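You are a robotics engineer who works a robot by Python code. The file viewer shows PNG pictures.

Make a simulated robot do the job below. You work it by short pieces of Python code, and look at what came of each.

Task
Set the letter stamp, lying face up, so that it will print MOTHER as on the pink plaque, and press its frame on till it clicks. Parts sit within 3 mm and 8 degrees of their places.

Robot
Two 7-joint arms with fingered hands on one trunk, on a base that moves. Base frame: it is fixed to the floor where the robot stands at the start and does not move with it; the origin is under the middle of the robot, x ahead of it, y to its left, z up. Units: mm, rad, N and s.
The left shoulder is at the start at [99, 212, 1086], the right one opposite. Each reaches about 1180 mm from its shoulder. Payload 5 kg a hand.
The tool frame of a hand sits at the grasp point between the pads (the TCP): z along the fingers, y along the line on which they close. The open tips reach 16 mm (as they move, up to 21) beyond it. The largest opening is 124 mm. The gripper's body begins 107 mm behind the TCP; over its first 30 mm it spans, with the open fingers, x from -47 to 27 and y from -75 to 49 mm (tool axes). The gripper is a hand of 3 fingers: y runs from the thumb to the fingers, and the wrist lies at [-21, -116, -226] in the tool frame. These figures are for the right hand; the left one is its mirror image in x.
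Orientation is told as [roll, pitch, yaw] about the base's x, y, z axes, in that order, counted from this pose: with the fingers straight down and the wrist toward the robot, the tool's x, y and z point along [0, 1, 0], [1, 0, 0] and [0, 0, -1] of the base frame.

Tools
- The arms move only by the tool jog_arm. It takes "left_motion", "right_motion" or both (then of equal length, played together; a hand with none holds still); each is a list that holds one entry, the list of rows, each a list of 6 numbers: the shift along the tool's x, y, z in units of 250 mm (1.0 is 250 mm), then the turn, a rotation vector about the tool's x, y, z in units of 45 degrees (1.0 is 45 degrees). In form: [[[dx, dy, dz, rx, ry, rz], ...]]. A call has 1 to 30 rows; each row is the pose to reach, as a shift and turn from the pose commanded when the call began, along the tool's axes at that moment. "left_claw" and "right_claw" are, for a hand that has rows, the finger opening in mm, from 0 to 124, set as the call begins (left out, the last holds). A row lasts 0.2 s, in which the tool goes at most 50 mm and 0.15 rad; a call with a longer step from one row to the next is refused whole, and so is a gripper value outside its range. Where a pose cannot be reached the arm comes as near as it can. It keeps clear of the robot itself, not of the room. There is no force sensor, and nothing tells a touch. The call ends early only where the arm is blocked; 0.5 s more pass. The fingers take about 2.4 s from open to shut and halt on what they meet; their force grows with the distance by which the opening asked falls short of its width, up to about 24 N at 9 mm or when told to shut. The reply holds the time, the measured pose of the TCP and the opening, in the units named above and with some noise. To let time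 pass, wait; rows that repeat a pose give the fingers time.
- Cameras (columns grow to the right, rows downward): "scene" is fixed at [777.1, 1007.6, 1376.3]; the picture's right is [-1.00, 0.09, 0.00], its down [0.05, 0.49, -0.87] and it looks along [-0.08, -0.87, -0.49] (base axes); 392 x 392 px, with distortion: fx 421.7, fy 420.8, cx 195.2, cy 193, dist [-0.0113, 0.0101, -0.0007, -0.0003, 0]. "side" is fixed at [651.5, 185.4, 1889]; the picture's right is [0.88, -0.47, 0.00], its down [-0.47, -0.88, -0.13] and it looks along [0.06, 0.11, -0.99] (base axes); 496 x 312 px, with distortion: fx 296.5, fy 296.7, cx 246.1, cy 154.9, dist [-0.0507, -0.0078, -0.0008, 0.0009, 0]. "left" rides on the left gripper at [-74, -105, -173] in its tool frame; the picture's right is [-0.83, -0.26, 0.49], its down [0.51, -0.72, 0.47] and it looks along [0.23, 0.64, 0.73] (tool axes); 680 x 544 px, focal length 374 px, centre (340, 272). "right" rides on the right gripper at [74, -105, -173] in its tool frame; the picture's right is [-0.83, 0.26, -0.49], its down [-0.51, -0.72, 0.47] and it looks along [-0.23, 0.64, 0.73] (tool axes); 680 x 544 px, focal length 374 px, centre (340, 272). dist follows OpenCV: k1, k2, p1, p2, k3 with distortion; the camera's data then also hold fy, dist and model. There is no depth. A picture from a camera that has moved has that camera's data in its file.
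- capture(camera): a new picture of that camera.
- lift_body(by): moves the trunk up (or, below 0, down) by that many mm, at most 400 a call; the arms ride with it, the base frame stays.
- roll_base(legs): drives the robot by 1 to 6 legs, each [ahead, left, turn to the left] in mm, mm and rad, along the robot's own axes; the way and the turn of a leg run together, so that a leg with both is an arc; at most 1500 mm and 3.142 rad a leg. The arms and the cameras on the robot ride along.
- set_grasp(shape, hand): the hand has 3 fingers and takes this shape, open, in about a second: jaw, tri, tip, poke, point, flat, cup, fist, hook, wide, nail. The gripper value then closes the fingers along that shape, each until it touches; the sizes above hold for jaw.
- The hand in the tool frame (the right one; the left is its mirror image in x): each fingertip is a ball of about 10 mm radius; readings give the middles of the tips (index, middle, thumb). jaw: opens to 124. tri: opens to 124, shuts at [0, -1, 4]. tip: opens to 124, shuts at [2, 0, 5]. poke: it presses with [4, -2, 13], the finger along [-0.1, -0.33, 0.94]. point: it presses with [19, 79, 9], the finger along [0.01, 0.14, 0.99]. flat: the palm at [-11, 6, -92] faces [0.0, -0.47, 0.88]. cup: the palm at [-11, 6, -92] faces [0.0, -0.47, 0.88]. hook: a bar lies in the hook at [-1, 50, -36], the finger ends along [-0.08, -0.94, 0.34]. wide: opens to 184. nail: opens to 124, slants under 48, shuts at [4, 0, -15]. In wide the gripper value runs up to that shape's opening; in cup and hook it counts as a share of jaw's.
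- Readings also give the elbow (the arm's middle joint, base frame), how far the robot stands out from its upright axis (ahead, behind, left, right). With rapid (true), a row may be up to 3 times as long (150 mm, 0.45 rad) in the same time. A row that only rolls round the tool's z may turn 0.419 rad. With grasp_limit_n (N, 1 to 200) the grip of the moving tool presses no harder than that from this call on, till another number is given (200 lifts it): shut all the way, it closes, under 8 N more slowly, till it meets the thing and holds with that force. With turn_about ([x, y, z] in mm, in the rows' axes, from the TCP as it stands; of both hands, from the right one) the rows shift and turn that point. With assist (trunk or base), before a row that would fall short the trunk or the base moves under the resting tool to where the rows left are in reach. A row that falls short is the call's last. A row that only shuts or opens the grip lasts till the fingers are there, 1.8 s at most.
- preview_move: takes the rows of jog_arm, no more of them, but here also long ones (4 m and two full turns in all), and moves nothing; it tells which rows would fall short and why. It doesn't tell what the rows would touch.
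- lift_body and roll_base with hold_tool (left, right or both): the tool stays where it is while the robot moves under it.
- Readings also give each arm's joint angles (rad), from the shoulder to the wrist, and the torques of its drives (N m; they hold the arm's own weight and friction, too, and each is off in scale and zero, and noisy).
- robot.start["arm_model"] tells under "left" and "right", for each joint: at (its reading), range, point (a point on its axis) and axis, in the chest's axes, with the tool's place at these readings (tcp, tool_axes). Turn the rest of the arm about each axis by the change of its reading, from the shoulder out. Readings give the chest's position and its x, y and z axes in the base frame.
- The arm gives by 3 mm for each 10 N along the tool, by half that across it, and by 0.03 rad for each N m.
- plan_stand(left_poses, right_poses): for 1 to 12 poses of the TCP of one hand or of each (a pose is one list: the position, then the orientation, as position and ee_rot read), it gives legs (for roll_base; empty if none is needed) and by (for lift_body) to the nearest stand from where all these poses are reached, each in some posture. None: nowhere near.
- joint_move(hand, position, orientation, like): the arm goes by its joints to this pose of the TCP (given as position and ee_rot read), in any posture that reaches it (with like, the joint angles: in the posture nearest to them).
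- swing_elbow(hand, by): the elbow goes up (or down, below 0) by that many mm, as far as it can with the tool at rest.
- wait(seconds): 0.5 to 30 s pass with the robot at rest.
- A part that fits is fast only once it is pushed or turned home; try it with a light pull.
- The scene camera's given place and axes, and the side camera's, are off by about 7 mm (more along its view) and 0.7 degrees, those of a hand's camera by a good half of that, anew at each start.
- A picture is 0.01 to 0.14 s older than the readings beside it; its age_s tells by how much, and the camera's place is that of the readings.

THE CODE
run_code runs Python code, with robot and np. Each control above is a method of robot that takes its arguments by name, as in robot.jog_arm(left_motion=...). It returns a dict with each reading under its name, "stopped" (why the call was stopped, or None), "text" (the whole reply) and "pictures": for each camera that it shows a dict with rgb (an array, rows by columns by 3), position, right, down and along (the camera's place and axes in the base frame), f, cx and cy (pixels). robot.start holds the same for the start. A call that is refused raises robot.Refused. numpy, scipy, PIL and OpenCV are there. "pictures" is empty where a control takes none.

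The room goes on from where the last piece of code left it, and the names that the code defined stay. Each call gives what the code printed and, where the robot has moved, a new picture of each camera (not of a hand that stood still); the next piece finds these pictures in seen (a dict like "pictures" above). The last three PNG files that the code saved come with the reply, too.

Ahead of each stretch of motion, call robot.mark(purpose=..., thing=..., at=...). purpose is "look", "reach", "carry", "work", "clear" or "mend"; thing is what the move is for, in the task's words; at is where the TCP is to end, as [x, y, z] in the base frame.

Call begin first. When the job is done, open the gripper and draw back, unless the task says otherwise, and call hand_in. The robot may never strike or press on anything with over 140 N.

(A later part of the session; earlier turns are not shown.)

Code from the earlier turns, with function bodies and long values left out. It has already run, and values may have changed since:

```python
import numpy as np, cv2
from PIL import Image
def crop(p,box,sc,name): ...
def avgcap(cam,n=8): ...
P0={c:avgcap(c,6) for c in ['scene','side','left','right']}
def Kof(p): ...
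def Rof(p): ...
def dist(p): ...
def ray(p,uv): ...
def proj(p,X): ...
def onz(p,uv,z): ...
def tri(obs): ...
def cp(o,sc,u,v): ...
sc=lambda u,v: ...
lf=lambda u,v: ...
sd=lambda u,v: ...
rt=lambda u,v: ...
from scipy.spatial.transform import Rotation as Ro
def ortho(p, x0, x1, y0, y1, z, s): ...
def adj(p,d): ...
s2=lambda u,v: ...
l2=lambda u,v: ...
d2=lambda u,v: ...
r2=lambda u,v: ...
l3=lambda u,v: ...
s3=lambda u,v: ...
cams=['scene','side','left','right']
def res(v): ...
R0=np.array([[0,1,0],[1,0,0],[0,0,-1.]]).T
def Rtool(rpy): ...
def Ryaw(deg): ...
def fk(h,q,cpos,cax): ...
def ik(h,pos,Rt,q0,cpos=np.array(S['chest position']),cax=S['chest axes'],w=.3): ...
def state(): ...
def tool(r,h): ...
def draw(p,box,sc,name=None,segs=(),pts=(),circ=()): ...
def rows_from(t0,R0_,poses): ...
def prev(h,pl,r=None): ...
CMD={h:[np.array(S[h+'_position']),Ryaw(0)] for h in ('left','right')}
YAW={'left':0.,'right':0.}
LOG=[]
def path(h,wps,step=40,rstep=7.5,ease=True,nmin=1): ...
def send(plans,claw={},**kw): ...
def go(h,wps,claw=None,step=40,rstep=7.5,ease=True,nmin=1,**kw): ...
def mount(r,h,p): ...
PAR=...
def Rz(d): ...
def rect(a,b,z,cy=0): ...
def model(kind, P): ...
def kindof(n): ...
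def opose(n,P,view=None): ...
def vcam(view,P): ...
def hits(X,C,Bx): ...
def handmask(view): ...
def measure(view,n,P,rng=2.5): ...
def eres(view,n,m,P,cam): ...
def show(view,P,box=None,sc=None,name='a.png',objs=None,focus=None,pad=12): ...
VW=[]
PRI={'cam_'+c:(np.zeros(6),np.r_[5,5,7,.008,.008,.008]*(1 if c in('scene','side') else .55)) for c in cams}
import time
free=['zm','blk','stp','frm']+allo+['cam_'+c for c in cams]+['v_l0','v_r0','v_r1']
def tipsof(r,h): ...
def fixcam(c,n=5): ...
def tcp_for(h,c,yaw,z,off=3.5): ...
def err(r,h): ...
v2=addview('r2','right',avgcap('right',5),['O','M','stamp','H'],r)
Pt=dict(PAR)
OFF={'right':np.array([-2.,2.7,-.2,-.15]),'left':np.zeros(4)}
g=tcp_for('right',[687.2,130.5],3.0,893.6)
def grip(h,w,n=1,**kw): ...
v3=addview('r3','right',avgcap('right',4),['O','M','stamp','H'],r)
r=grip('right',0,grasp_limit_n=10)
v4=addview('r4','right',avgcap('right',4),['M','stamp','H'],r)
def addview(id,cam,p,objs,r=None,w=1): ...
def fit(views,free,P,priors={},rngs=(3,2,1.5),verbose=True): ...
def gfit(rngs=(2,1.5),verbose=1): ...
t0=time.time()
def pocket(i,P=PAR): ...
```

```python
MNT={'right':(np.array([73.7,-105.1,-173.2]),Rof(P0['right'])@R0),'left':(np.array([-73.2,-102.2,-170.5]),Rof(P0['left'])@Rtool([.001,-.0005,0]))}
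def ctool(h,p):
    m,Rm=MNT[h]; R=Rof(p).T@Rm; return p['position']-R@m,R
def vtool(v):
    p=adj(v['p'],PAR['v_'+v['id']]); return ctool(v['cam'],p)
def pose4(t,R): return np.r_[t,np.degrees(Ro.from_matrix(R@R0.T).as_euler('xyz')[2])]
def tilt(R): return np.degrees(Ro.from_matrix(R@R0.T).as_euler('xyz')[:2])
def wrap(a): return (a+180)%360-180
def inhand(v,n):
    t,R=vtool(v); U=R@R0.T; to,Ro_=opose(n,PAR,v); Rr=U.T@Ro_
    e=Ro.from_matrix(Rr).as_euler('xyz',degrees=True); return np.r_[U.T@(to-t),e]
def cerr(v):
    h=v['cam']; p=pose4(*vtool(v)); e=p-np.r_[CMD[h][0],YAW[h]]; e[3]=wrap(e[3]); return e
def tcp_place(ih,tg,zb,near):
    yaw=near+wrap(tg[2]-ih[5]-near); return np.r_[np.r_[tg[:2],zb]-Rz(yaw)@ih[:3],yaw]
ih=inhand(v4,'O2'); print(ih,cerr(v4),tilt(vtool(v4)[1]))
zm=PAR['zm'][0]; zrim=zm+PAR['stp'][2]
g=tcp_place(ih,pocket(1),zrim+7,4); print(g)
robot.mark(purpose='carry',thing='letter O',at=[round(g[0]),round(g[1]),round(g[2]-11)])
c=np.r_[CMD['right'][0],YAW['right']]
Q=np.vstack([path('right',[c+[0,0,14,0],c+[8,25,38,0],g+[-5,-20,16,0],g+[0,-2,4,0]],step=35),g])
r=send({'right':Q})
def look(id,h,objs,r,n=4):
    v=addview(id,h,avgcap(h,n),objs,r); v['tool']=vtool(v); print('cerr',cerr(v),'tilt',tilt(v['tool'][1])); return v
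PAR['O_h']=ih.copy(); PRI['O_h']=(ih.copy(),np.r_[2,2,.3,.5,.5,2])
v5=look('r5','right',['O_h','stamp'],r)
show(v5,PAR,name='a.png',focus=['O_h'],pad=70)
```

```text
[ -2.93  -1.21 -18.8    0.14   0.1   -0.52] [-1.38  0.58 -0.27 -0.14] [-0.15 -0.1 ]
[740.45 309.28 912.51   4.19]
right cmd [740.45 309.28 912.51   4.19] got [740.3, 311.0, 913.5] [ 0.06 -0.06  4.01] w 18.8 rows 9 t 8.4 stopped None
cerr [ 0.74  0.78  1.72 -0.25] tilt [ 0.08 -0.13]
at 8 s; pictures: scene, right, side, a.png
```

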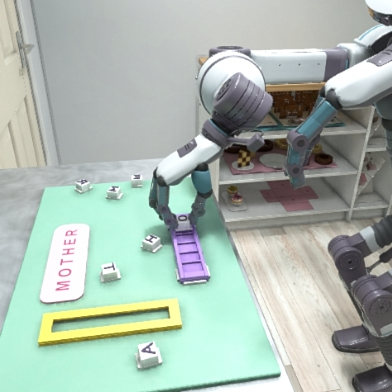

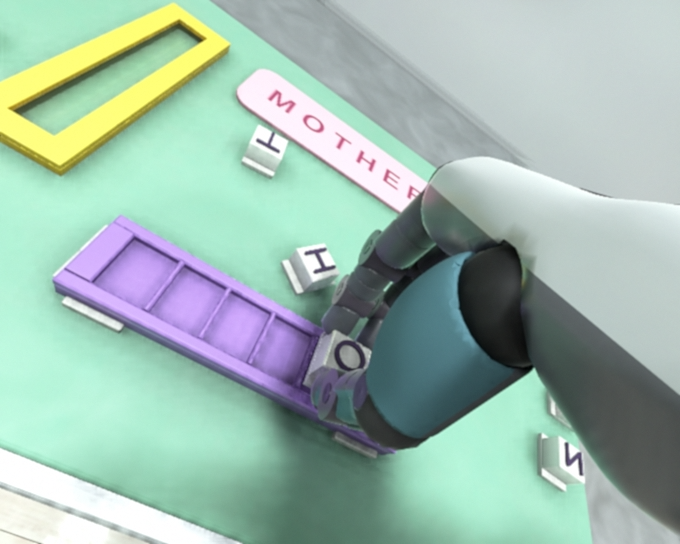

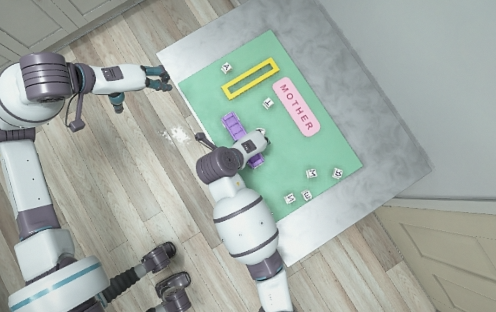

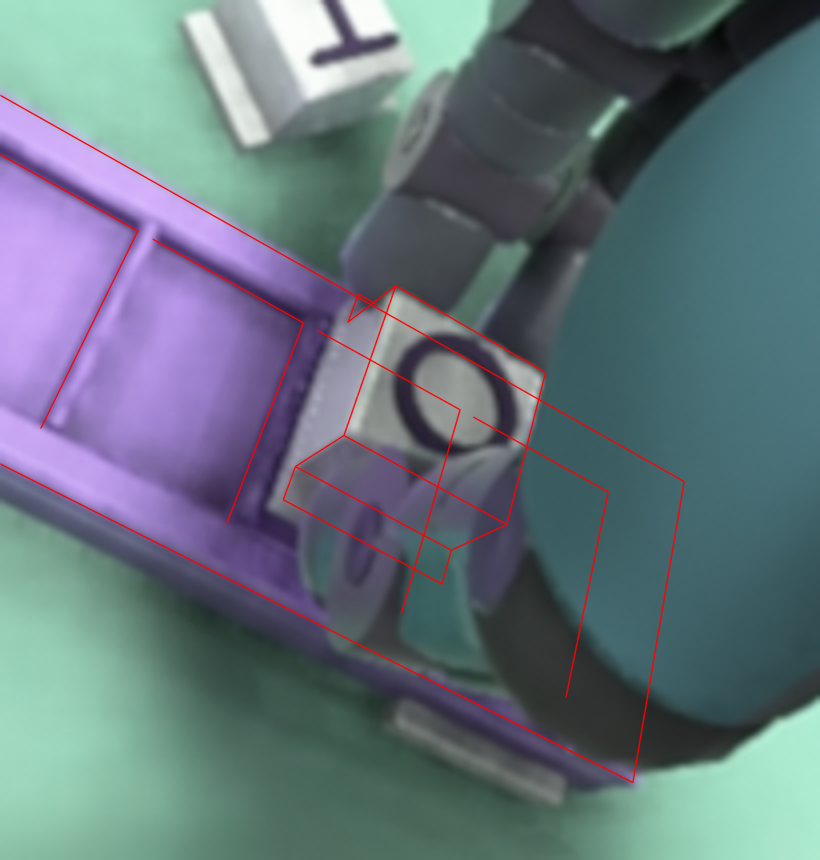

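```python
_model=model
def model(kind,P,bot=False):
    A,B,ty,Bx=_model(kind,P)
    if kind=='blk':
        a,b,h,f,fh=P['blk']; E=rect(f,b,0)
        A=np.vstack([A,[e[0] for e in E]]); B=np.vstack([B,[e[1] for e in E]]); ty=ty+['bot']*4
    return A,B,ty,Bx
_measure=measure
def measure(view,n,P,rng=2.5):
    m=_measure(view,n,P,rng)
    if kindof(n)=='blk' and not n.endswith('_h') and len(m): m=m[m[:,0]<len(_model('blk',P)[0])]
    return m
v5['objs']=['stamp','H','T','frame','N']
gfit(verbose=1); print(PAR['v_r5'])
ih=inhand(v4,'O2'); PAR['O_h']=ih.copy(); v5['tool']=vtool(v5)
def rel(v,n,tg):
    t,R=opose(n,PAR,v); d=Rz(tg[2]).T@(t-np.r_[tg[:2],PAR['zm'][0]+PAR['stp'][2]]); e=Ro.from_matrix(Rz(tg[2]).T@R).as_euler('xyz',degrees=True); return np.r_[d,e]
print('ih',ih,'rel',rel(v5,'O_h',pocket(1)))
show(v5,PAR,(280,310,400,430),8,'a.png',objs=['O_h'])
a=draw(v4['p'],(290,315,385,410),7); b=draw(v5['p'],(290,315,385,410),7); Image.fromarray(np.hstack([a,b])).save('b.png')
show(v5,PAR,name='c.png',objs=['stamp']);
```

```text
zm [874.71] +- [0.67]
blk [24.29 26.3  17.88 34.61  3.04] +- [0.1  0.1  0.31 0.16 0.29]
stp [ 50.08 202.89  12.    34.74  30.     2.52   4.18] +- [0.19 0.35 0.4  0.28 0.06 0.17 0.27]
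frm [ 57.1  211.37   7.98  23.94 178.59] +- [0.37 0.78 0.6  0.2  0.73]
E [834.49  82.87 -91.25] +- [2.12 1.94 1.09]
H [801.73 345.69 -38.46] +- [2.03 1.88 0.3 ]
M [886.66 138.74 -15.62] +- [2.14 1.94 0.59]
N [780.14 100.63  -2.29] +- [2.07 1.91 0.57]
O [687.13 130.82   3.07] +- [2.02 1.86 0.39]
O2 [685.36 130.73   2.51] +- [2.07 1.87 1.25]
R [ 963.86   97.02 -137.82] +- [2.24 2.01 1.27]
T [876.05 424.85  13.15] +- [2.09 1.92 0.73]
frame [864.53 533.88  93.79] +- [2.13 1.95 0.13]
stamp [734.59 352.98   3.65] +- [2.01 1.84 0.1 ]
cam_scene [-2.21  3.16 -2.3  -0.39  0.16  0.24] +- [3.24 2.75 3.45 0.17 0.2  0.2 ]
cam_side [ 2.22 -0.65  1.34  0.1   0.35  0.25] +- [4.29 4.27 4.29 0.25 0.25 0.27]
cam_left [-0.15  0.2  -7.92  0.09 -0.04  0.07] +- [1.8  1.79 1.77 0.12 0.13 0.1 ]
cam_right [ 0.18 -0.44  2.75  0.05 -0.44  0.04] +- [1.63 1.71 1.47 0.09 0.07 0.07]
r3 {'O': (45, 0.19), 'M': (54, 0.2), 'stamp': (134, 0.11), 'H': (82, 0.11)}
r4 {'M': (52, 0.21), 'stamp': (139, 0.08), 'H': (80, 0.14), 'O2': (19, 0.09)}
r5 {'stamp': (140, 0.12), 'H': (66, 0.22), 'T': (64, 0.21), 'frame': (146, 0.13), 'N': (61, 0.19)}
[-0.1   0.18  0.19 -0.   -0.   -0.  ]
ih [ -3.1   -1.05 -18.92   0.14   0.12  -0.51] rel [ 0.59  0.64  8.23  0.21  0.05 -0.21]
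at 8 s; pictures: a.png, b.png, c.png
```

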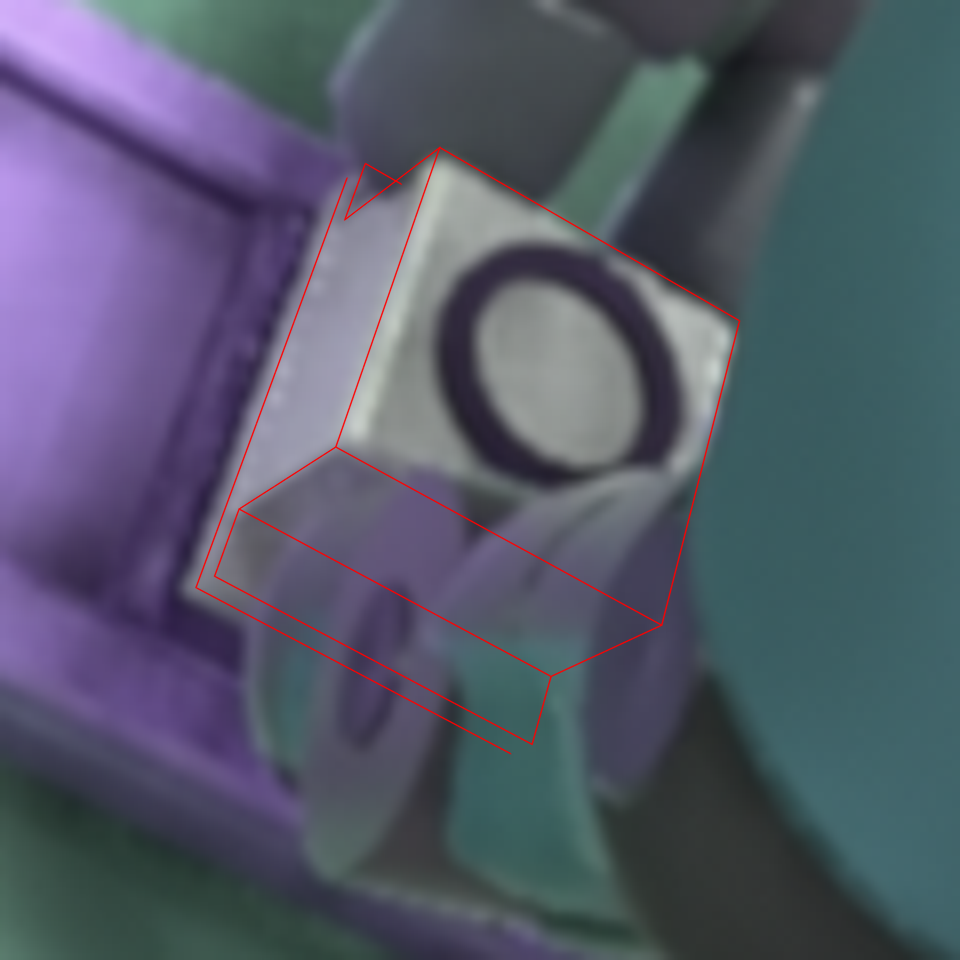

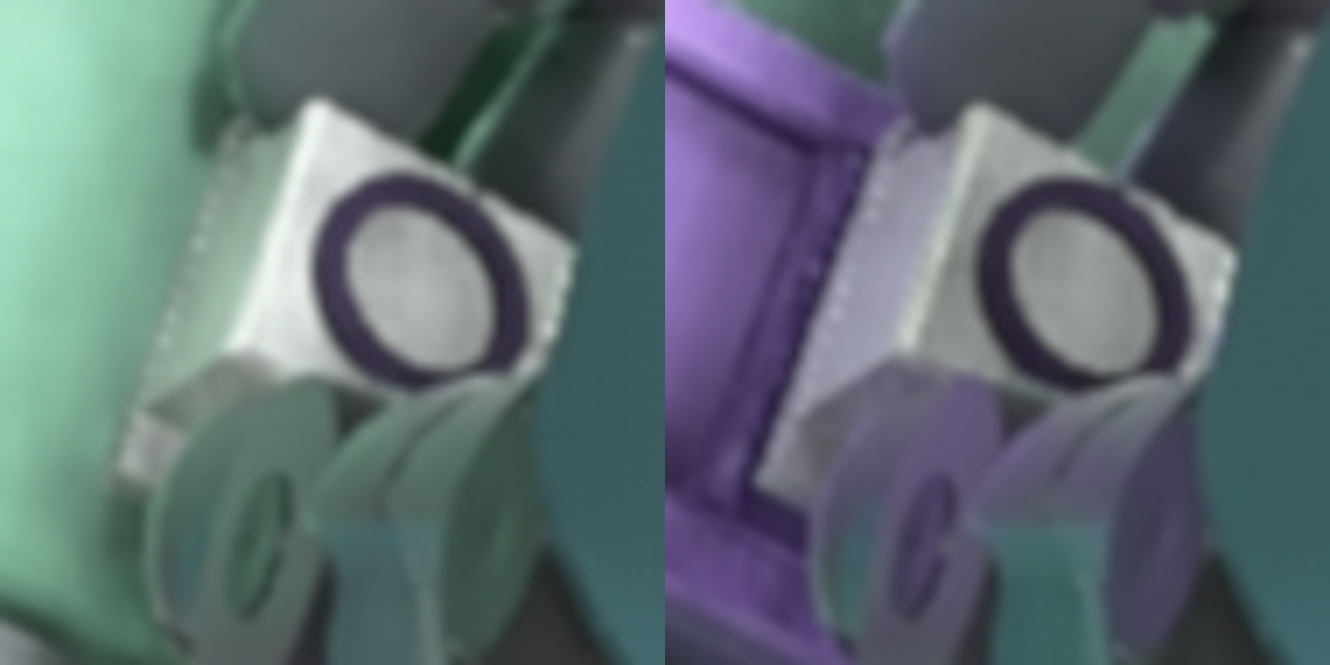

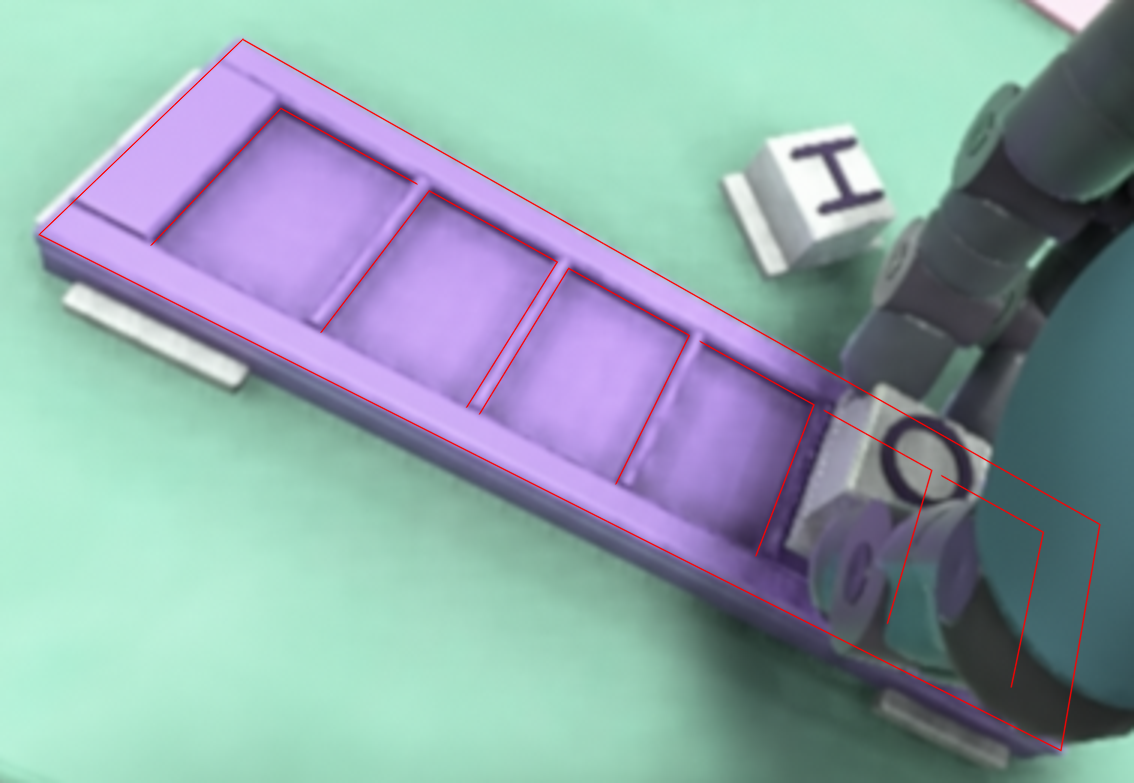

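```python
def cur(h): return np.r_[CMD[h][0],YAW[h]]
r=go('right',[cur('right')+[-.4,-.5,-6,.15]],step=4,ease=False)
v6=look('r6','right',['stamp','H','T','frame'],r)
def vfit(v,rngs=(2.5,1.5),sig=(.4,.001)):
    k='v_'+v['id']; ob=v['objs']; v['objs']=[n for n in ob if not n.endswith('_h')]
    fit([v],[k],PAR,{k:(np.zeros(6),np.r_[[sig[0]]*3,[sig[1]]*3])},rngs,verbose=2); v['objs']=ob; v['tool']=vtool(v)
vfit(v6); print(cerr(v6),'rel',rel(v6,'O_h',pocket(1)))
show(v6,PAR,(280,310,400,430),8,'a.png',objs=['O_h']);
```

```text
right cmd [740.05 308.78 906.51   4.34] got [741.3, 309.5, 906.0] [ 0.11 -0.17  4.35] w 18.8 rows 2 t 9.2 stopped None
cerr [ 0.3  -0.6  -0.23  0.1 ] tilt [ 0.03 -0.12]
v_r6 [-0.39 -0.58  0.54  0.06  0.05  0.07] +- [0.19 0.16 0.2  0.04 0.04 0.03]
r6 {'stamp': (156, 0.23), 'H': (79, 0.24), 'T': (65, 0.57), 'frame': (154, 0.34)}
[ 1.14 -0.04 -0.41  0.06] rel [ 0.76 -0.65  0.45  0.19 -0.1   0.23]
at 9 s; pictures: scene, right, side, a.png
```

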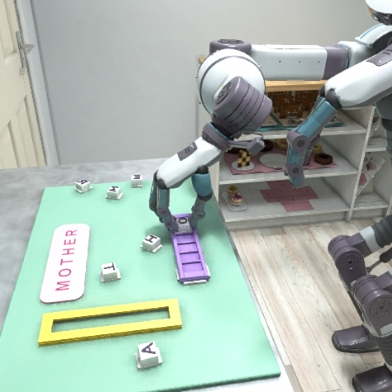

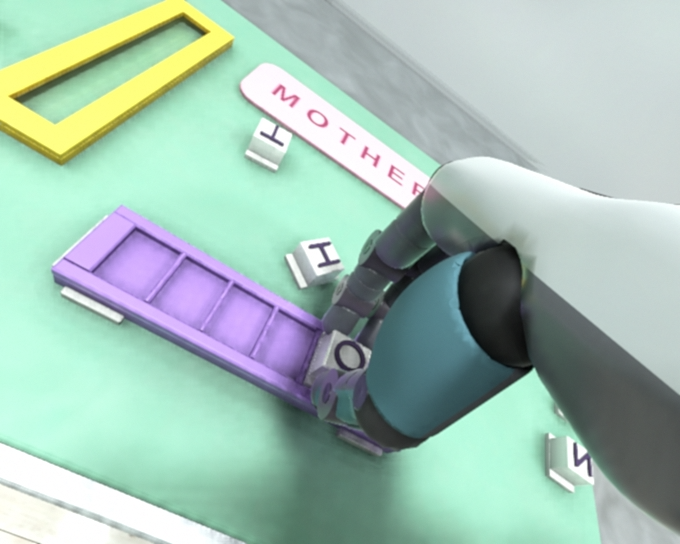

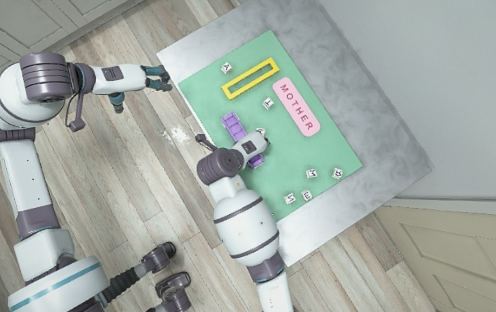

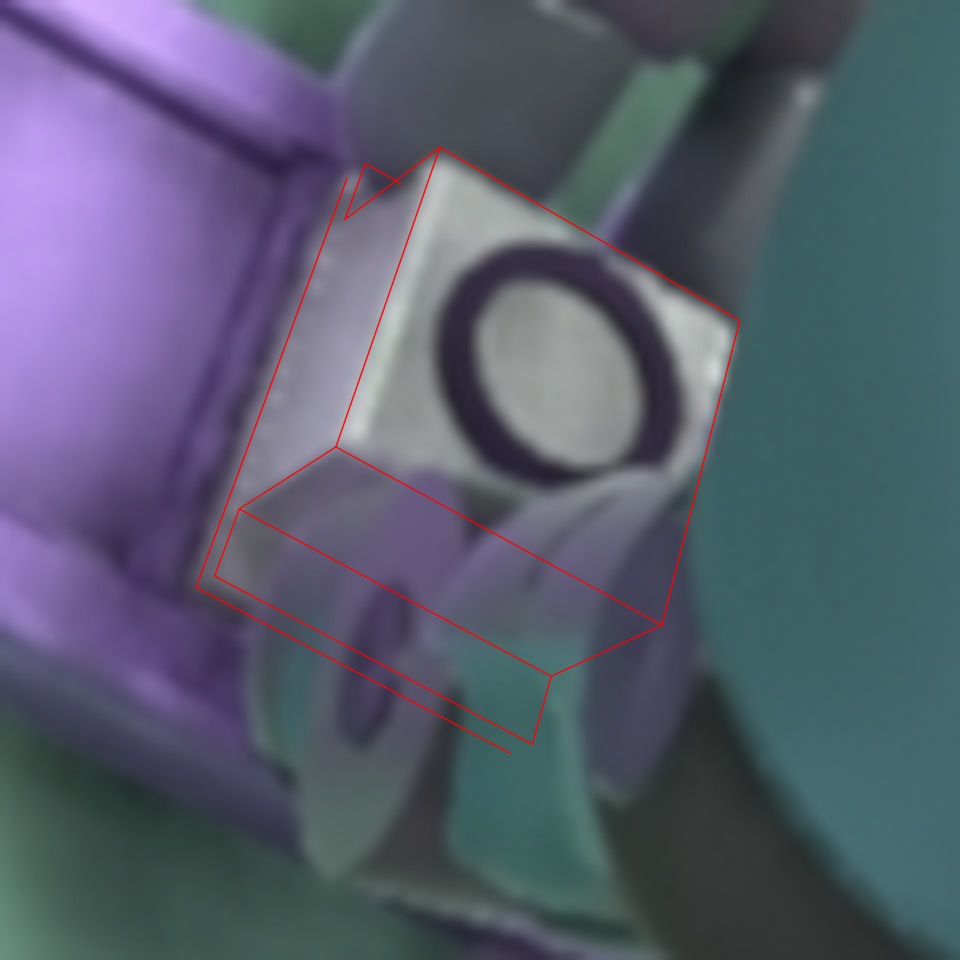

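```python
vfit(v6,(3,2,1.5),(1.5,.004)); print(cerr(v6),tilt(v6['tool'][1]),'rel',rel(v6,'O_h',pocket(1)))
vv=dict(v6); vv['objs']=['stamp']; vv['id']='tmp'; PAR['v_tmp']=PAR['v_r6'].copy(); vfit(vv,(2,1.5),(1.5,.003)); print('rel stamp only',rel(vv,'O_h',pocket(1)))
show(v6,PAR,(0,0,420,470),2,'a.png')
p2=avgcap('right',3); print(p2['position']-v6['p']['position'],np.abs(p2['rgb'].astype(float)-v6['p']['rgb']).mean(),p2['age_s'])
```

```text
v_r6 [-1.16 -0.1   0.96  0.18  0.19  0.11] +- [0.32 0.2  0.26 0.05 0.07 0.04]
r6 {'stamp': (154, 0.16), 'H': (77, 0.19), 'T': (65, 0.58), 'frame': (153, 0.12)}
[ 1.37  0.07 -0.93  0.02] [ 0.01 -0.4 ] rel [ 1.04 -0.57 -0.07  0.15 -0.28  0.2 ]
v_tmp [-0.66 -0.76  1.2   0.04  0.05 -0.01] +- [0.57 0.59 0.43 0.14 0.15 0.1 ]
tmp {'stamp': (152, 0.13)}
rel stamp only [ 1.19 -0.58 -0.06  0.14 -0.06  0.29]
[ 0. -0.  0.] 5.410708621683968 0.119
at 9 s; pictures: a.png
```

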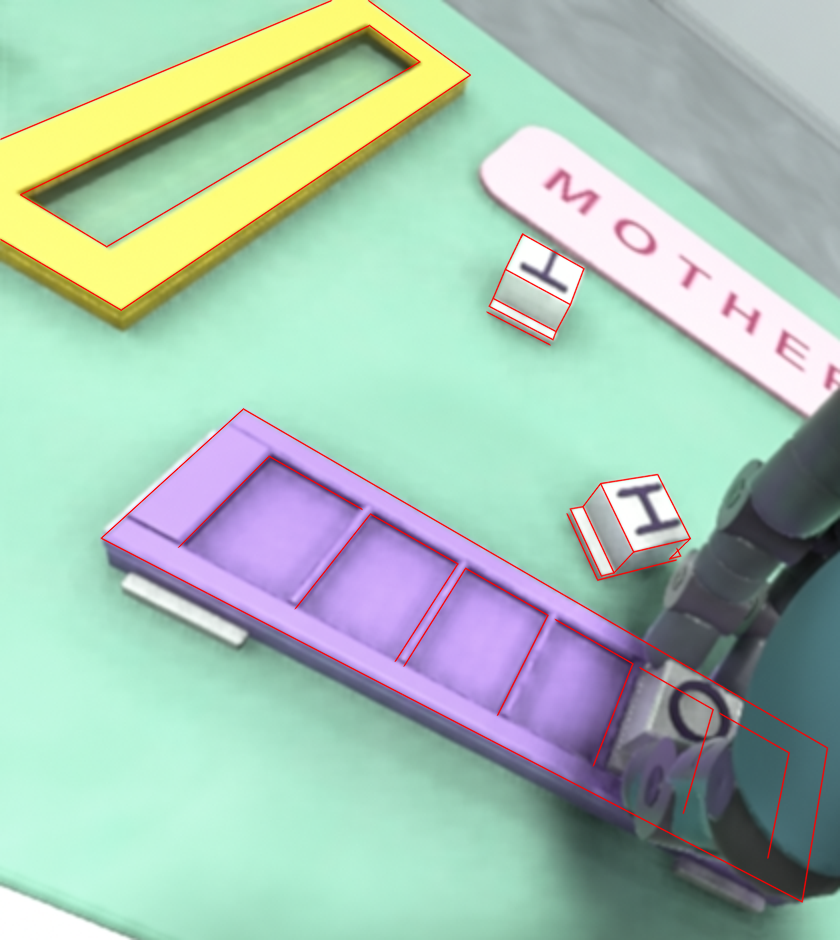

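```python
SIGV=np.r_[.7,.7,.7,.002,.002,.002]
for k in PRI:
    if k.startswith('v_'): PRI[k]=(np.zeros(6),SIGV)
c=cur('right')
r=send({'right':np.array([c+[-1.1,.5,0,-.15],c+[-1.1,.5,-3.3,-.15]])})
def look(id,h,objs,r,n=4,rngs=(4,2.5,1.5)):
    v=addview(id,h,avgcap(h,n),objs,r); PRI['v_'+id]=(np.zeros(6),SIGV); vfit(v,rngs,(.9,.0025)); print('cerr',cerr(v),'tilt',tilt(v['tool'][1])); return v
v7=look('r7','right',['stamp','H','frame'],r)
print('rel',rel(v7,'O_h',pocket(1)))
show(v7,PAR,(280,310,400,430),8,'a.png',objs=['O_h']);
draw(fixcam('scene',6),(150,190,220,260),14,'c.png');
```

```text
right cmd [738.95 309.28 903.21   4.19] got [738.7, 309.9, 903.9] [ 0.11 -0.17  4.35] w 18.6 rows 2 t 9.9 stopped None
v_r7 [ 0.65 -0.64  0.51  0.14  0.1   0.09] +- [0.31 0.2  0.29 0.05 0.07 0.04]
r7 {'stamp': (161, 0.31), 'H': (75, 0.35), 'frame': (158, 0.25)}
cerr [2.07 0.35 1.52 0.26] tilt [ 0.08 -0.32]
rel [ 0.67  0.25 -0.92  0.22 -0.2   0.28]
at 10 s; pictures: scene, side, a.png, c.png
```

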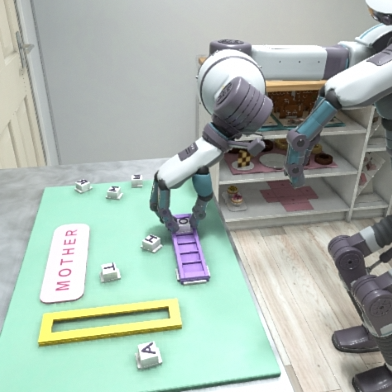

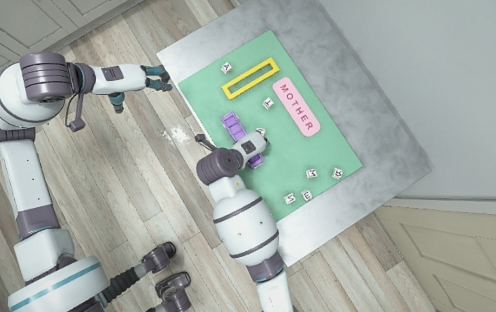

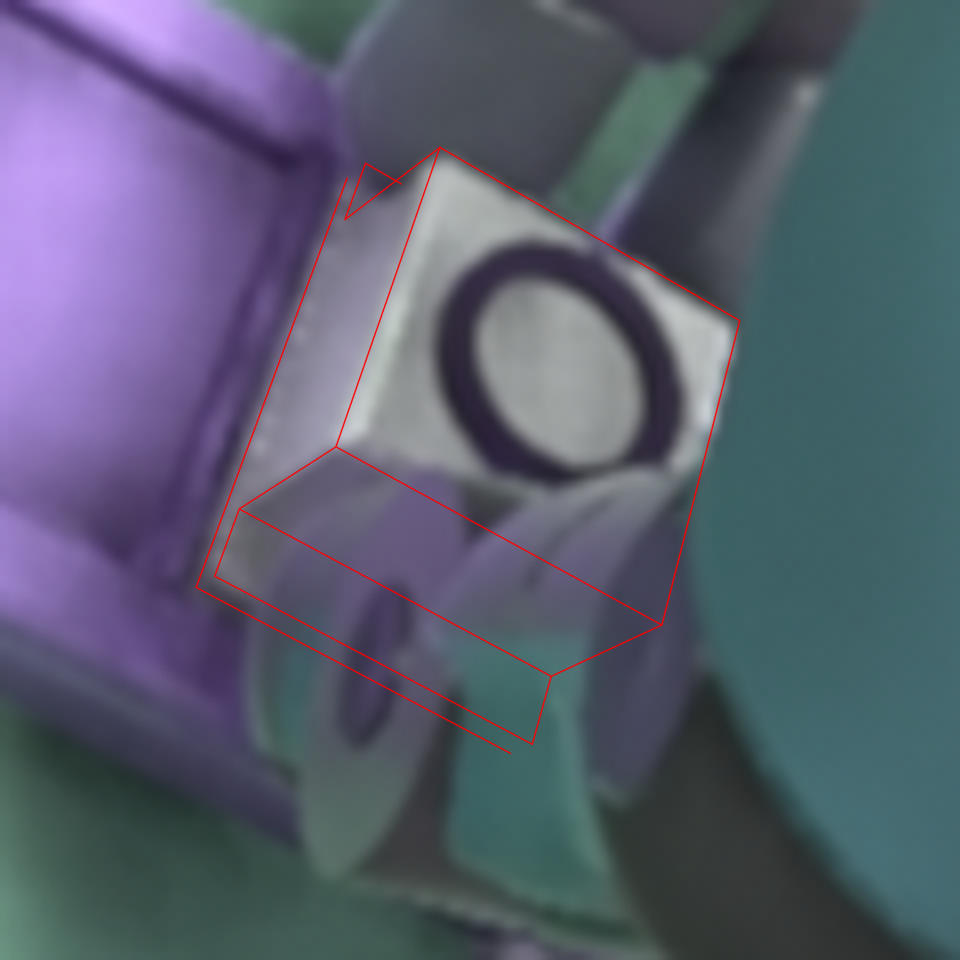

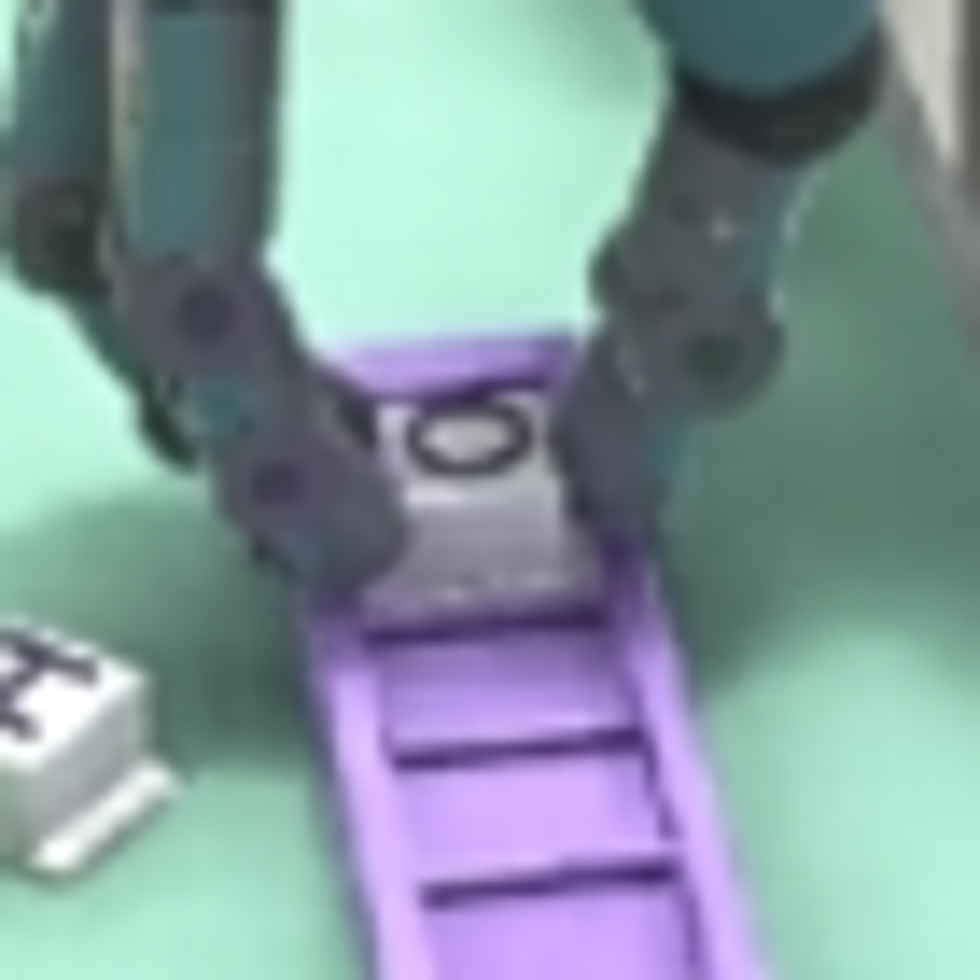

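```python
for i in range(4):
    p=robot.capture(camera='right')['pictures']['right']
    vv=dict(id='tmp',cam='right',p=p,objs=['stamp','H','frame']); PAR['v_tmp']=PAR['v_r7'].copy()
    fit([vv],['v_tmp'],PAR,{'v_tmp':(np.zeros(6),np.r_[2,2,2,.005,.005,.005])},(2,1.5),verbose=1); vv['tool']=vtool(vv)
    print(p['age_s'],pose4(*ctool('right',p)),rel(vv,'O_h',pocket(1)),p['rgb'].mean())
print(LOG[-2]['right_joint torques'],LOG[-1]['right_joint torques'],LOG[-1]['right_fingertips'])
show(v7,PAR,(0,0,420,470),3,'a.png');
```

```text
tmp {'stamp': (157, 0.37), 'H': (70, 0.26), 'frame': (153, 0.3)}
0.138 [739.53 309.85 904.17   4.49] [ 0.93  0.29 -1.33  0.25 -0.27  0.31] 166.79786440311418
tmp {'stamp': (165, 0.34), 'H': (79, 0.47), 'frame': (161, 0.19)}
0.138 [739.53 309.85 904.17   4.49] [ 0.71  0.2  -0.89  0.2  -0.19  0.3 ] 183.0574511606113
tmp {'stamp': (158, 0.35), 'H': (71, 0.27), 'frame': (153, 0.29)}
0.138 [739.53 309.85 904.17   4.49] [ 0.93  0.28 -1.32  0.25 -0.27  0.31] 170.00868295847752
tmp {'stamp': (160, 0.39), 'H': (75, 0.34), 'frame': (158, 0.28)}
0.138 [739.53 309.85 904.17   4.49] [ 0.82  0.23 -1.16  0.25 -0.23  0.3 ] 176.0752865484429
[42.71, 1.01, 17.64, -0.36, -1.52, 0.25, 0.23] [42.5, -1.39, 19.06, -0.58, -1.26, 0.42, 0.36] [[8.9, 17.9, 4.7], [-16.1, 17.9, 4.7], [0.3, -22.0, 3.0]]
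at 10 s; pictures: a.png
```

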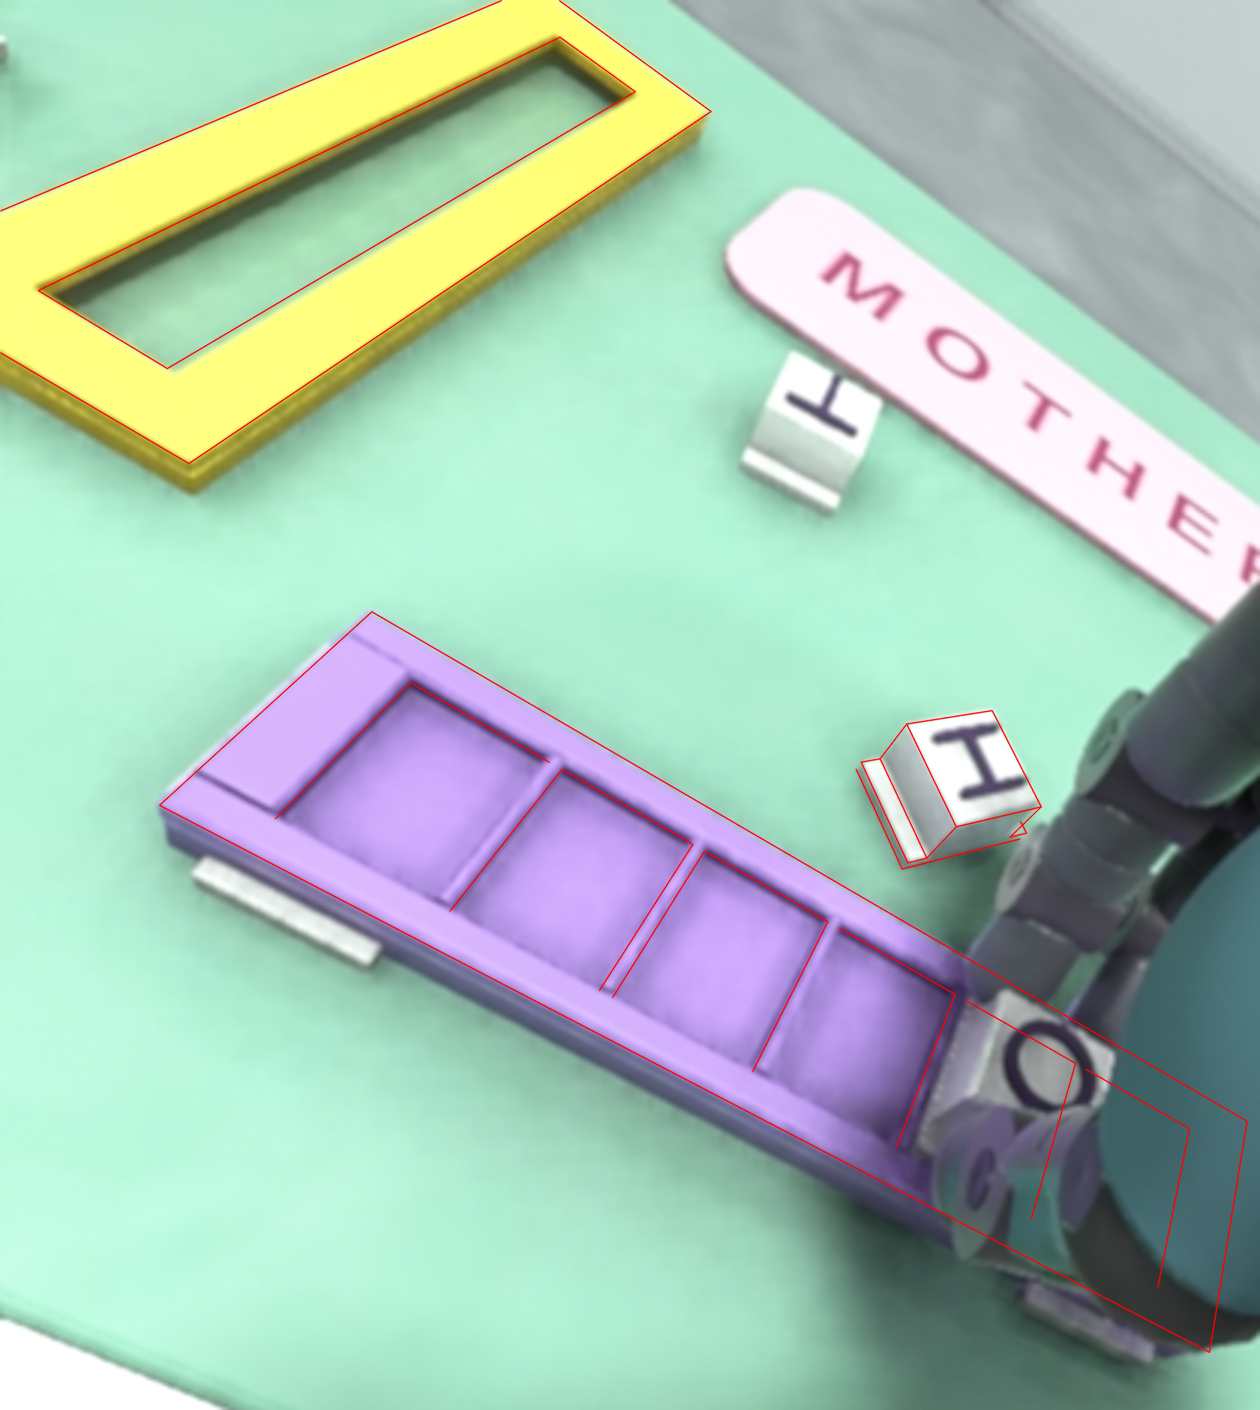

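```python
def refit(v,objs,free=(),pri={},rngs=(2,1.5),sig=(1.,.003)):
    k='v_'+v['id']; ob=v['objs']; v['objs']=objs
    fit([v],[k]+list(free),PAR,{k:(np.zeros(6),np.r_[[sig[0]]*3,[sig[1]]*3]),**pri},rngs,verbose=2); v['objs']=ob; v['tool']=vtool(v)
print(PAR['stamp'])
for v in (v5,v6,v7):
    PAR['stampX']=PAR['stamp'].copy(); refit(v,['stampX','H','T','frame','N'],['stampX'])
    PAR2=dict(PAR); PAR2['stamp']=PAR['stampX']; print('   ',pose4(*v['tool']),tilt(v['tool'][1]),'rel',rel(v,'O_h',pocket(1,PAR2)))
Image.fromarray(np.hstack([draw(v['p'],(270,300,350,420),6) for v in (v5,v6,v7)])).save('a.png')
```

```text
[734.59 352.98   3.65]
v_r5 [-0.07  0.14  0.22 -0.06 -0.04 -0.03] +- [0.37 0.24 0.15 0.05 0.07 0.02]
stampX [734.57 353.     3.67] +- [0.16 0.15 0.13]
r5 {'stampX': (144, 0.12), 'H': (66, 0.21), 'T': (64, 0.23), 'frame': (155, 0.14), 'N': (61, 0.22)}
    [741.02 309.99 913.85   3.96] [ 0.07 -0.06] rel [ 0.6   0.62  8.21  0.21  0.06 -0.22]
v_r6 [-1.26 -0.47  0.57  0.11  0.24  0.08] +- [0.33 0.23 0.15 0.05 0.06 0.02]
stampX [734.59 353.07   3.59] +- [0.16 0.15 0.13]
r6 {'stampX': (156, 0.17), 'H': (77, 0.19), 'T': (65, 0.57), 'frame': (156, 0.16), 'N': (67, 0.28)}
    [741.22 308.92 906.01   4.33] [-0.06 -0.35] rel [ 0.88 -0.59  0.36  0.08 -0.23  0.23]
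v_r7 [-0.03 -0.78 -0.48  0.06  0.25  0.12] +- [0.33 0.24 0.14 0.05 0.06 0.02]
stampX [734.03 353.57   3.57] +- [0.15 0.15 0.13]
r7 {'stampX': (159, 0.14), 'H': (76, 0.21), 'T': (66, 0.57), 'frame': (158, 0.18), 'N': (66, 0.28)}
    [740.16 309.83 905.37   4.32] [-0.04 -0.33] rel [ 0.42 -0.14 -0.28  0.1  -0.22  0.24]
at 10 s; pictures: a.png
```

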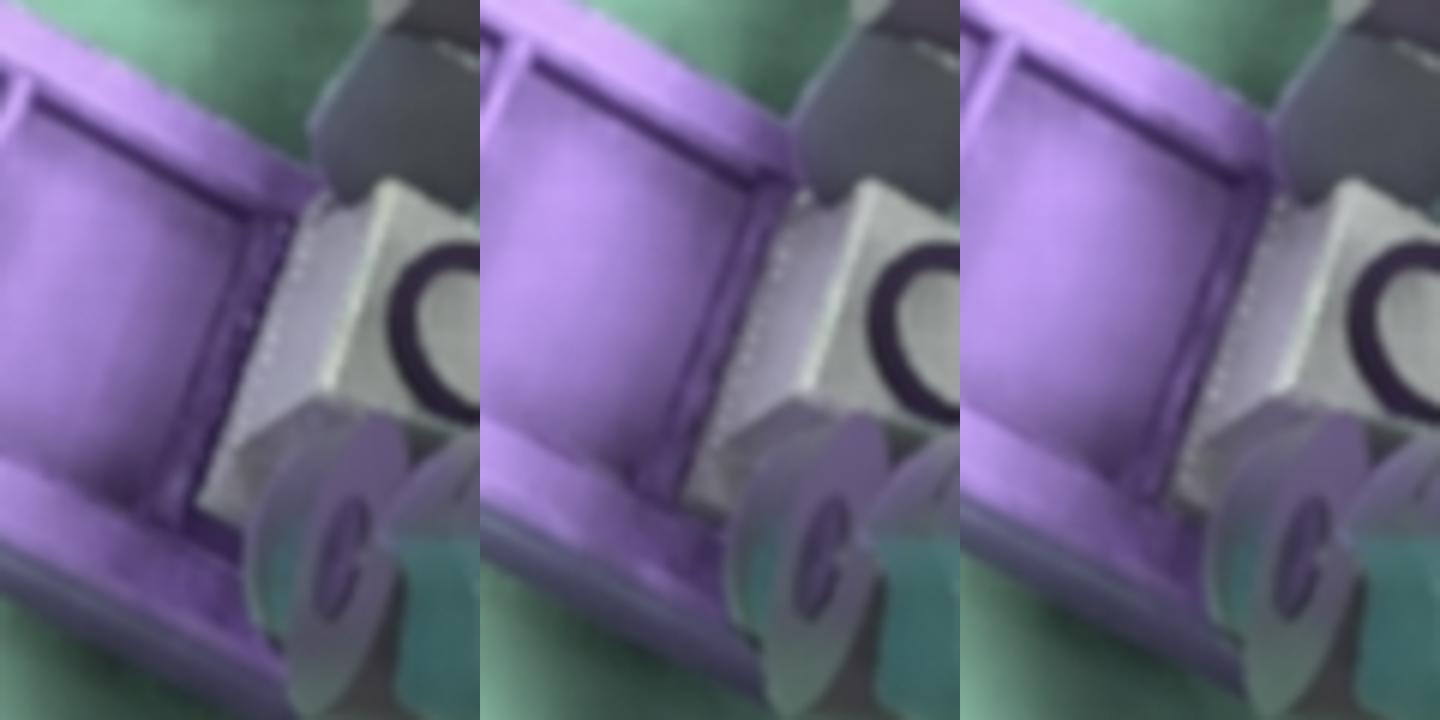

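```python
r=robot.wait(seconds=.5); LOG.append(r); print(r['right_position'],r['right_ee_rot'],r['right_joint torques'],r['right_fingertips'],r['clock'])
v8=look('r8','right',['H','frame','N','T'],r); print(v8['p']['age_s'],pose4(*ctool('right',v8['p'])))
refit(v8,['stampX','H','T','frame','N'],['stampX'])
PAR2=dict(PAR); PAR2['stamp']=PAR['stampX']; print('   ',pose4(*v8['tool']),tilt(v8['tool'][1]),'rel',rel(v8,'O_h',pocket(1,PAR2)))
Image.fromarray(np.hstack([draw(v['p'],(270,300,350,420),6) for v in (v6,v7,v8)])).save('a.png')
draw(fixcam('scene',6),(150,190,220,260),14,'c.png',circ=[(x,10) for x in tipsof(r,'right')]);
```

```text
[738.6, 310.0, 903.5] [0.002, -0.003, 0.078] [40.27, 0.47, 17.29, -0.1, -1.2, 0.37, 0.4] [[8.9, 17.9, 4.7], [-16.1, 17.9, 4.7], [0.9, -22.0, 3.2]] 10.4
v_r8 [-0.35 -0.45 -0.01  0.02  0.22  0.1 ] +- [0.35 0.24 0.15 0.05 0.06 0.02]
r8 {'H': (74, 0.22), 'frame': (153, 0.19), 'N': (64, 0.27), 'T': (66, 0.54)}
cerr [0.98 0.71 1.02 0.19] tilt [-0.02 -0.3 ]
0.117 [739.45 310.02 903.78   4.55]
v_r8 [-0.58 -0.42  0.04  0.04  0.27  0.1 ] +- [0.33 0.24 0.14 0.05 0.06 0.02]
stampX [734.01 353.59   3.61] +- [0.15 0.15 0.13]
r8 {'stampX': (156, 0.12), 'H': (75, 0.21), 'T': (66, 0.53), 'frame': (154, 0.2), 'N': (63, 0.27)}
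    [739.96 310.06 904.17   4.37] [-0.05 -0.34] rel [ 0.22  0.08 -1.48  0.09 -0.22  0.25]
at 10 s; pictures: scene, side, a.png, c.png
```

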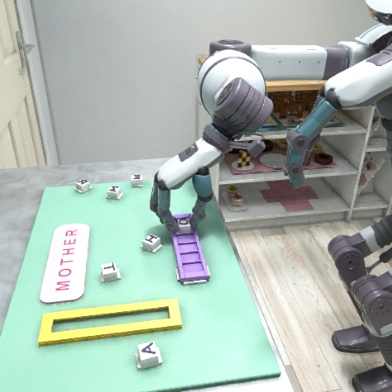

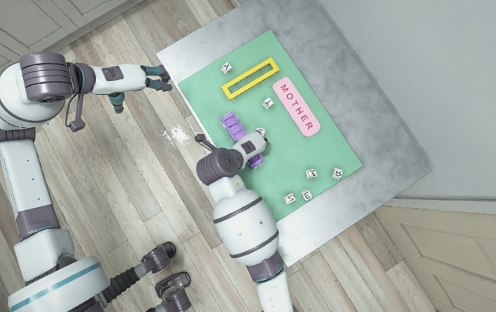

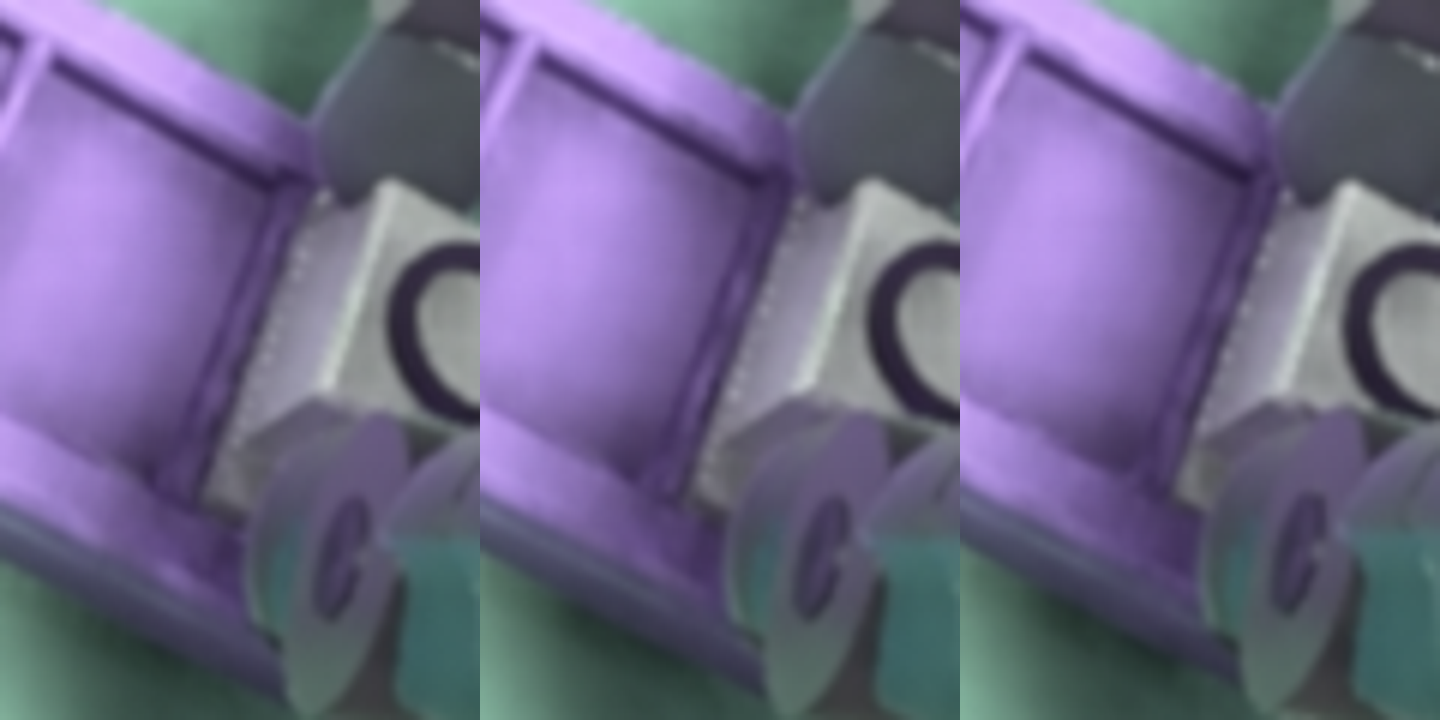

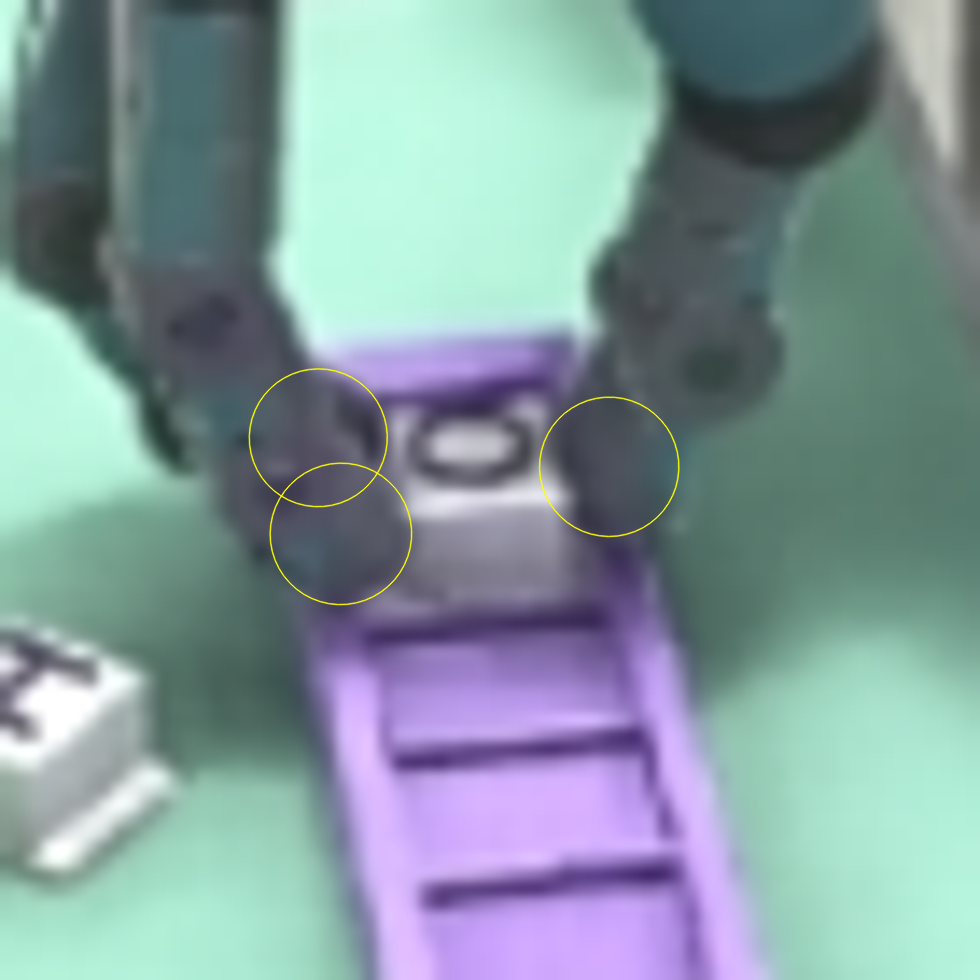

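```python
PAR['stamp_0']=PAR['stamp'].copy()
for v in VW: v['objs']=['stamp_0' if n=='stamp' else n for n in v['objs']]
v6['objs']=['stamp_0','H','frame','N']; v7['objs']=[]; v8['objs']=['stamp','H','frame','N']; PAR['stamp']=PAR['stampX'].copy()
robot.mark(purpose='clear',thing='letter O',at=[739,309,940])
r=grip('right',42)
v9=look('r9','right',['stamp','H','frame','N'],r)
PAR['O_in']=pocket(1); refit(v9,['stamp','H','frame','N','O_in'],['O_in'],rngs=(3,2,1.5)); print(pocket(1))
show(v9,PAR,(270,290,400,430),7,'a.png',objs=['O_in']);draw(v9['p'],(270,290,400,430),7,'b.png');
draw(fixcam('scene',6),(150,190,220,260),14,'c.png');
```

```text
right cmd [738.95 309.28 903.21   4.19] got [739.4, 310.8, 904.0] [ 0.11 -0.17  4.35] w 41.3 rows 1 t 12.1 stopped None
[[8.9, 30.4, 5.6], [-16.4, 30.7, 5.1], [0.1, -32.6, 4.0]]
v_r9 [-0.5  -0.18  0.34  0.03  0.22  0.11] +- [0.28 0.18 0.13 0.04 0.06 0.02]
r9 {'stamp': (159, 0.16), 'H': (60, 0.18), 'frame': (150, 0.16), 'N': (65, 0.26)}
cerr [0.56 0.7  0.39 0.15] tilt [-0.   -0.28]
v_r9 [-0.59 -0.15  0.35  0.04  0.24  0.12] +- [0.28 0.18 0.13 0.04 0.06 0.02]
O_in [737.56 308.31   3.52] +- [0.37 0.21 1.57]
r9 {'stamp': (160, 0.15), 'H': (60, 0.18), 'frame': (151, 0.17), 'N': (65, 0.26), 'O_in': (16, 0.11)}
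[736.84 308.68   3.61]
at 12 s; pictures: scene, right, side, a.png, b.png, c.png
```

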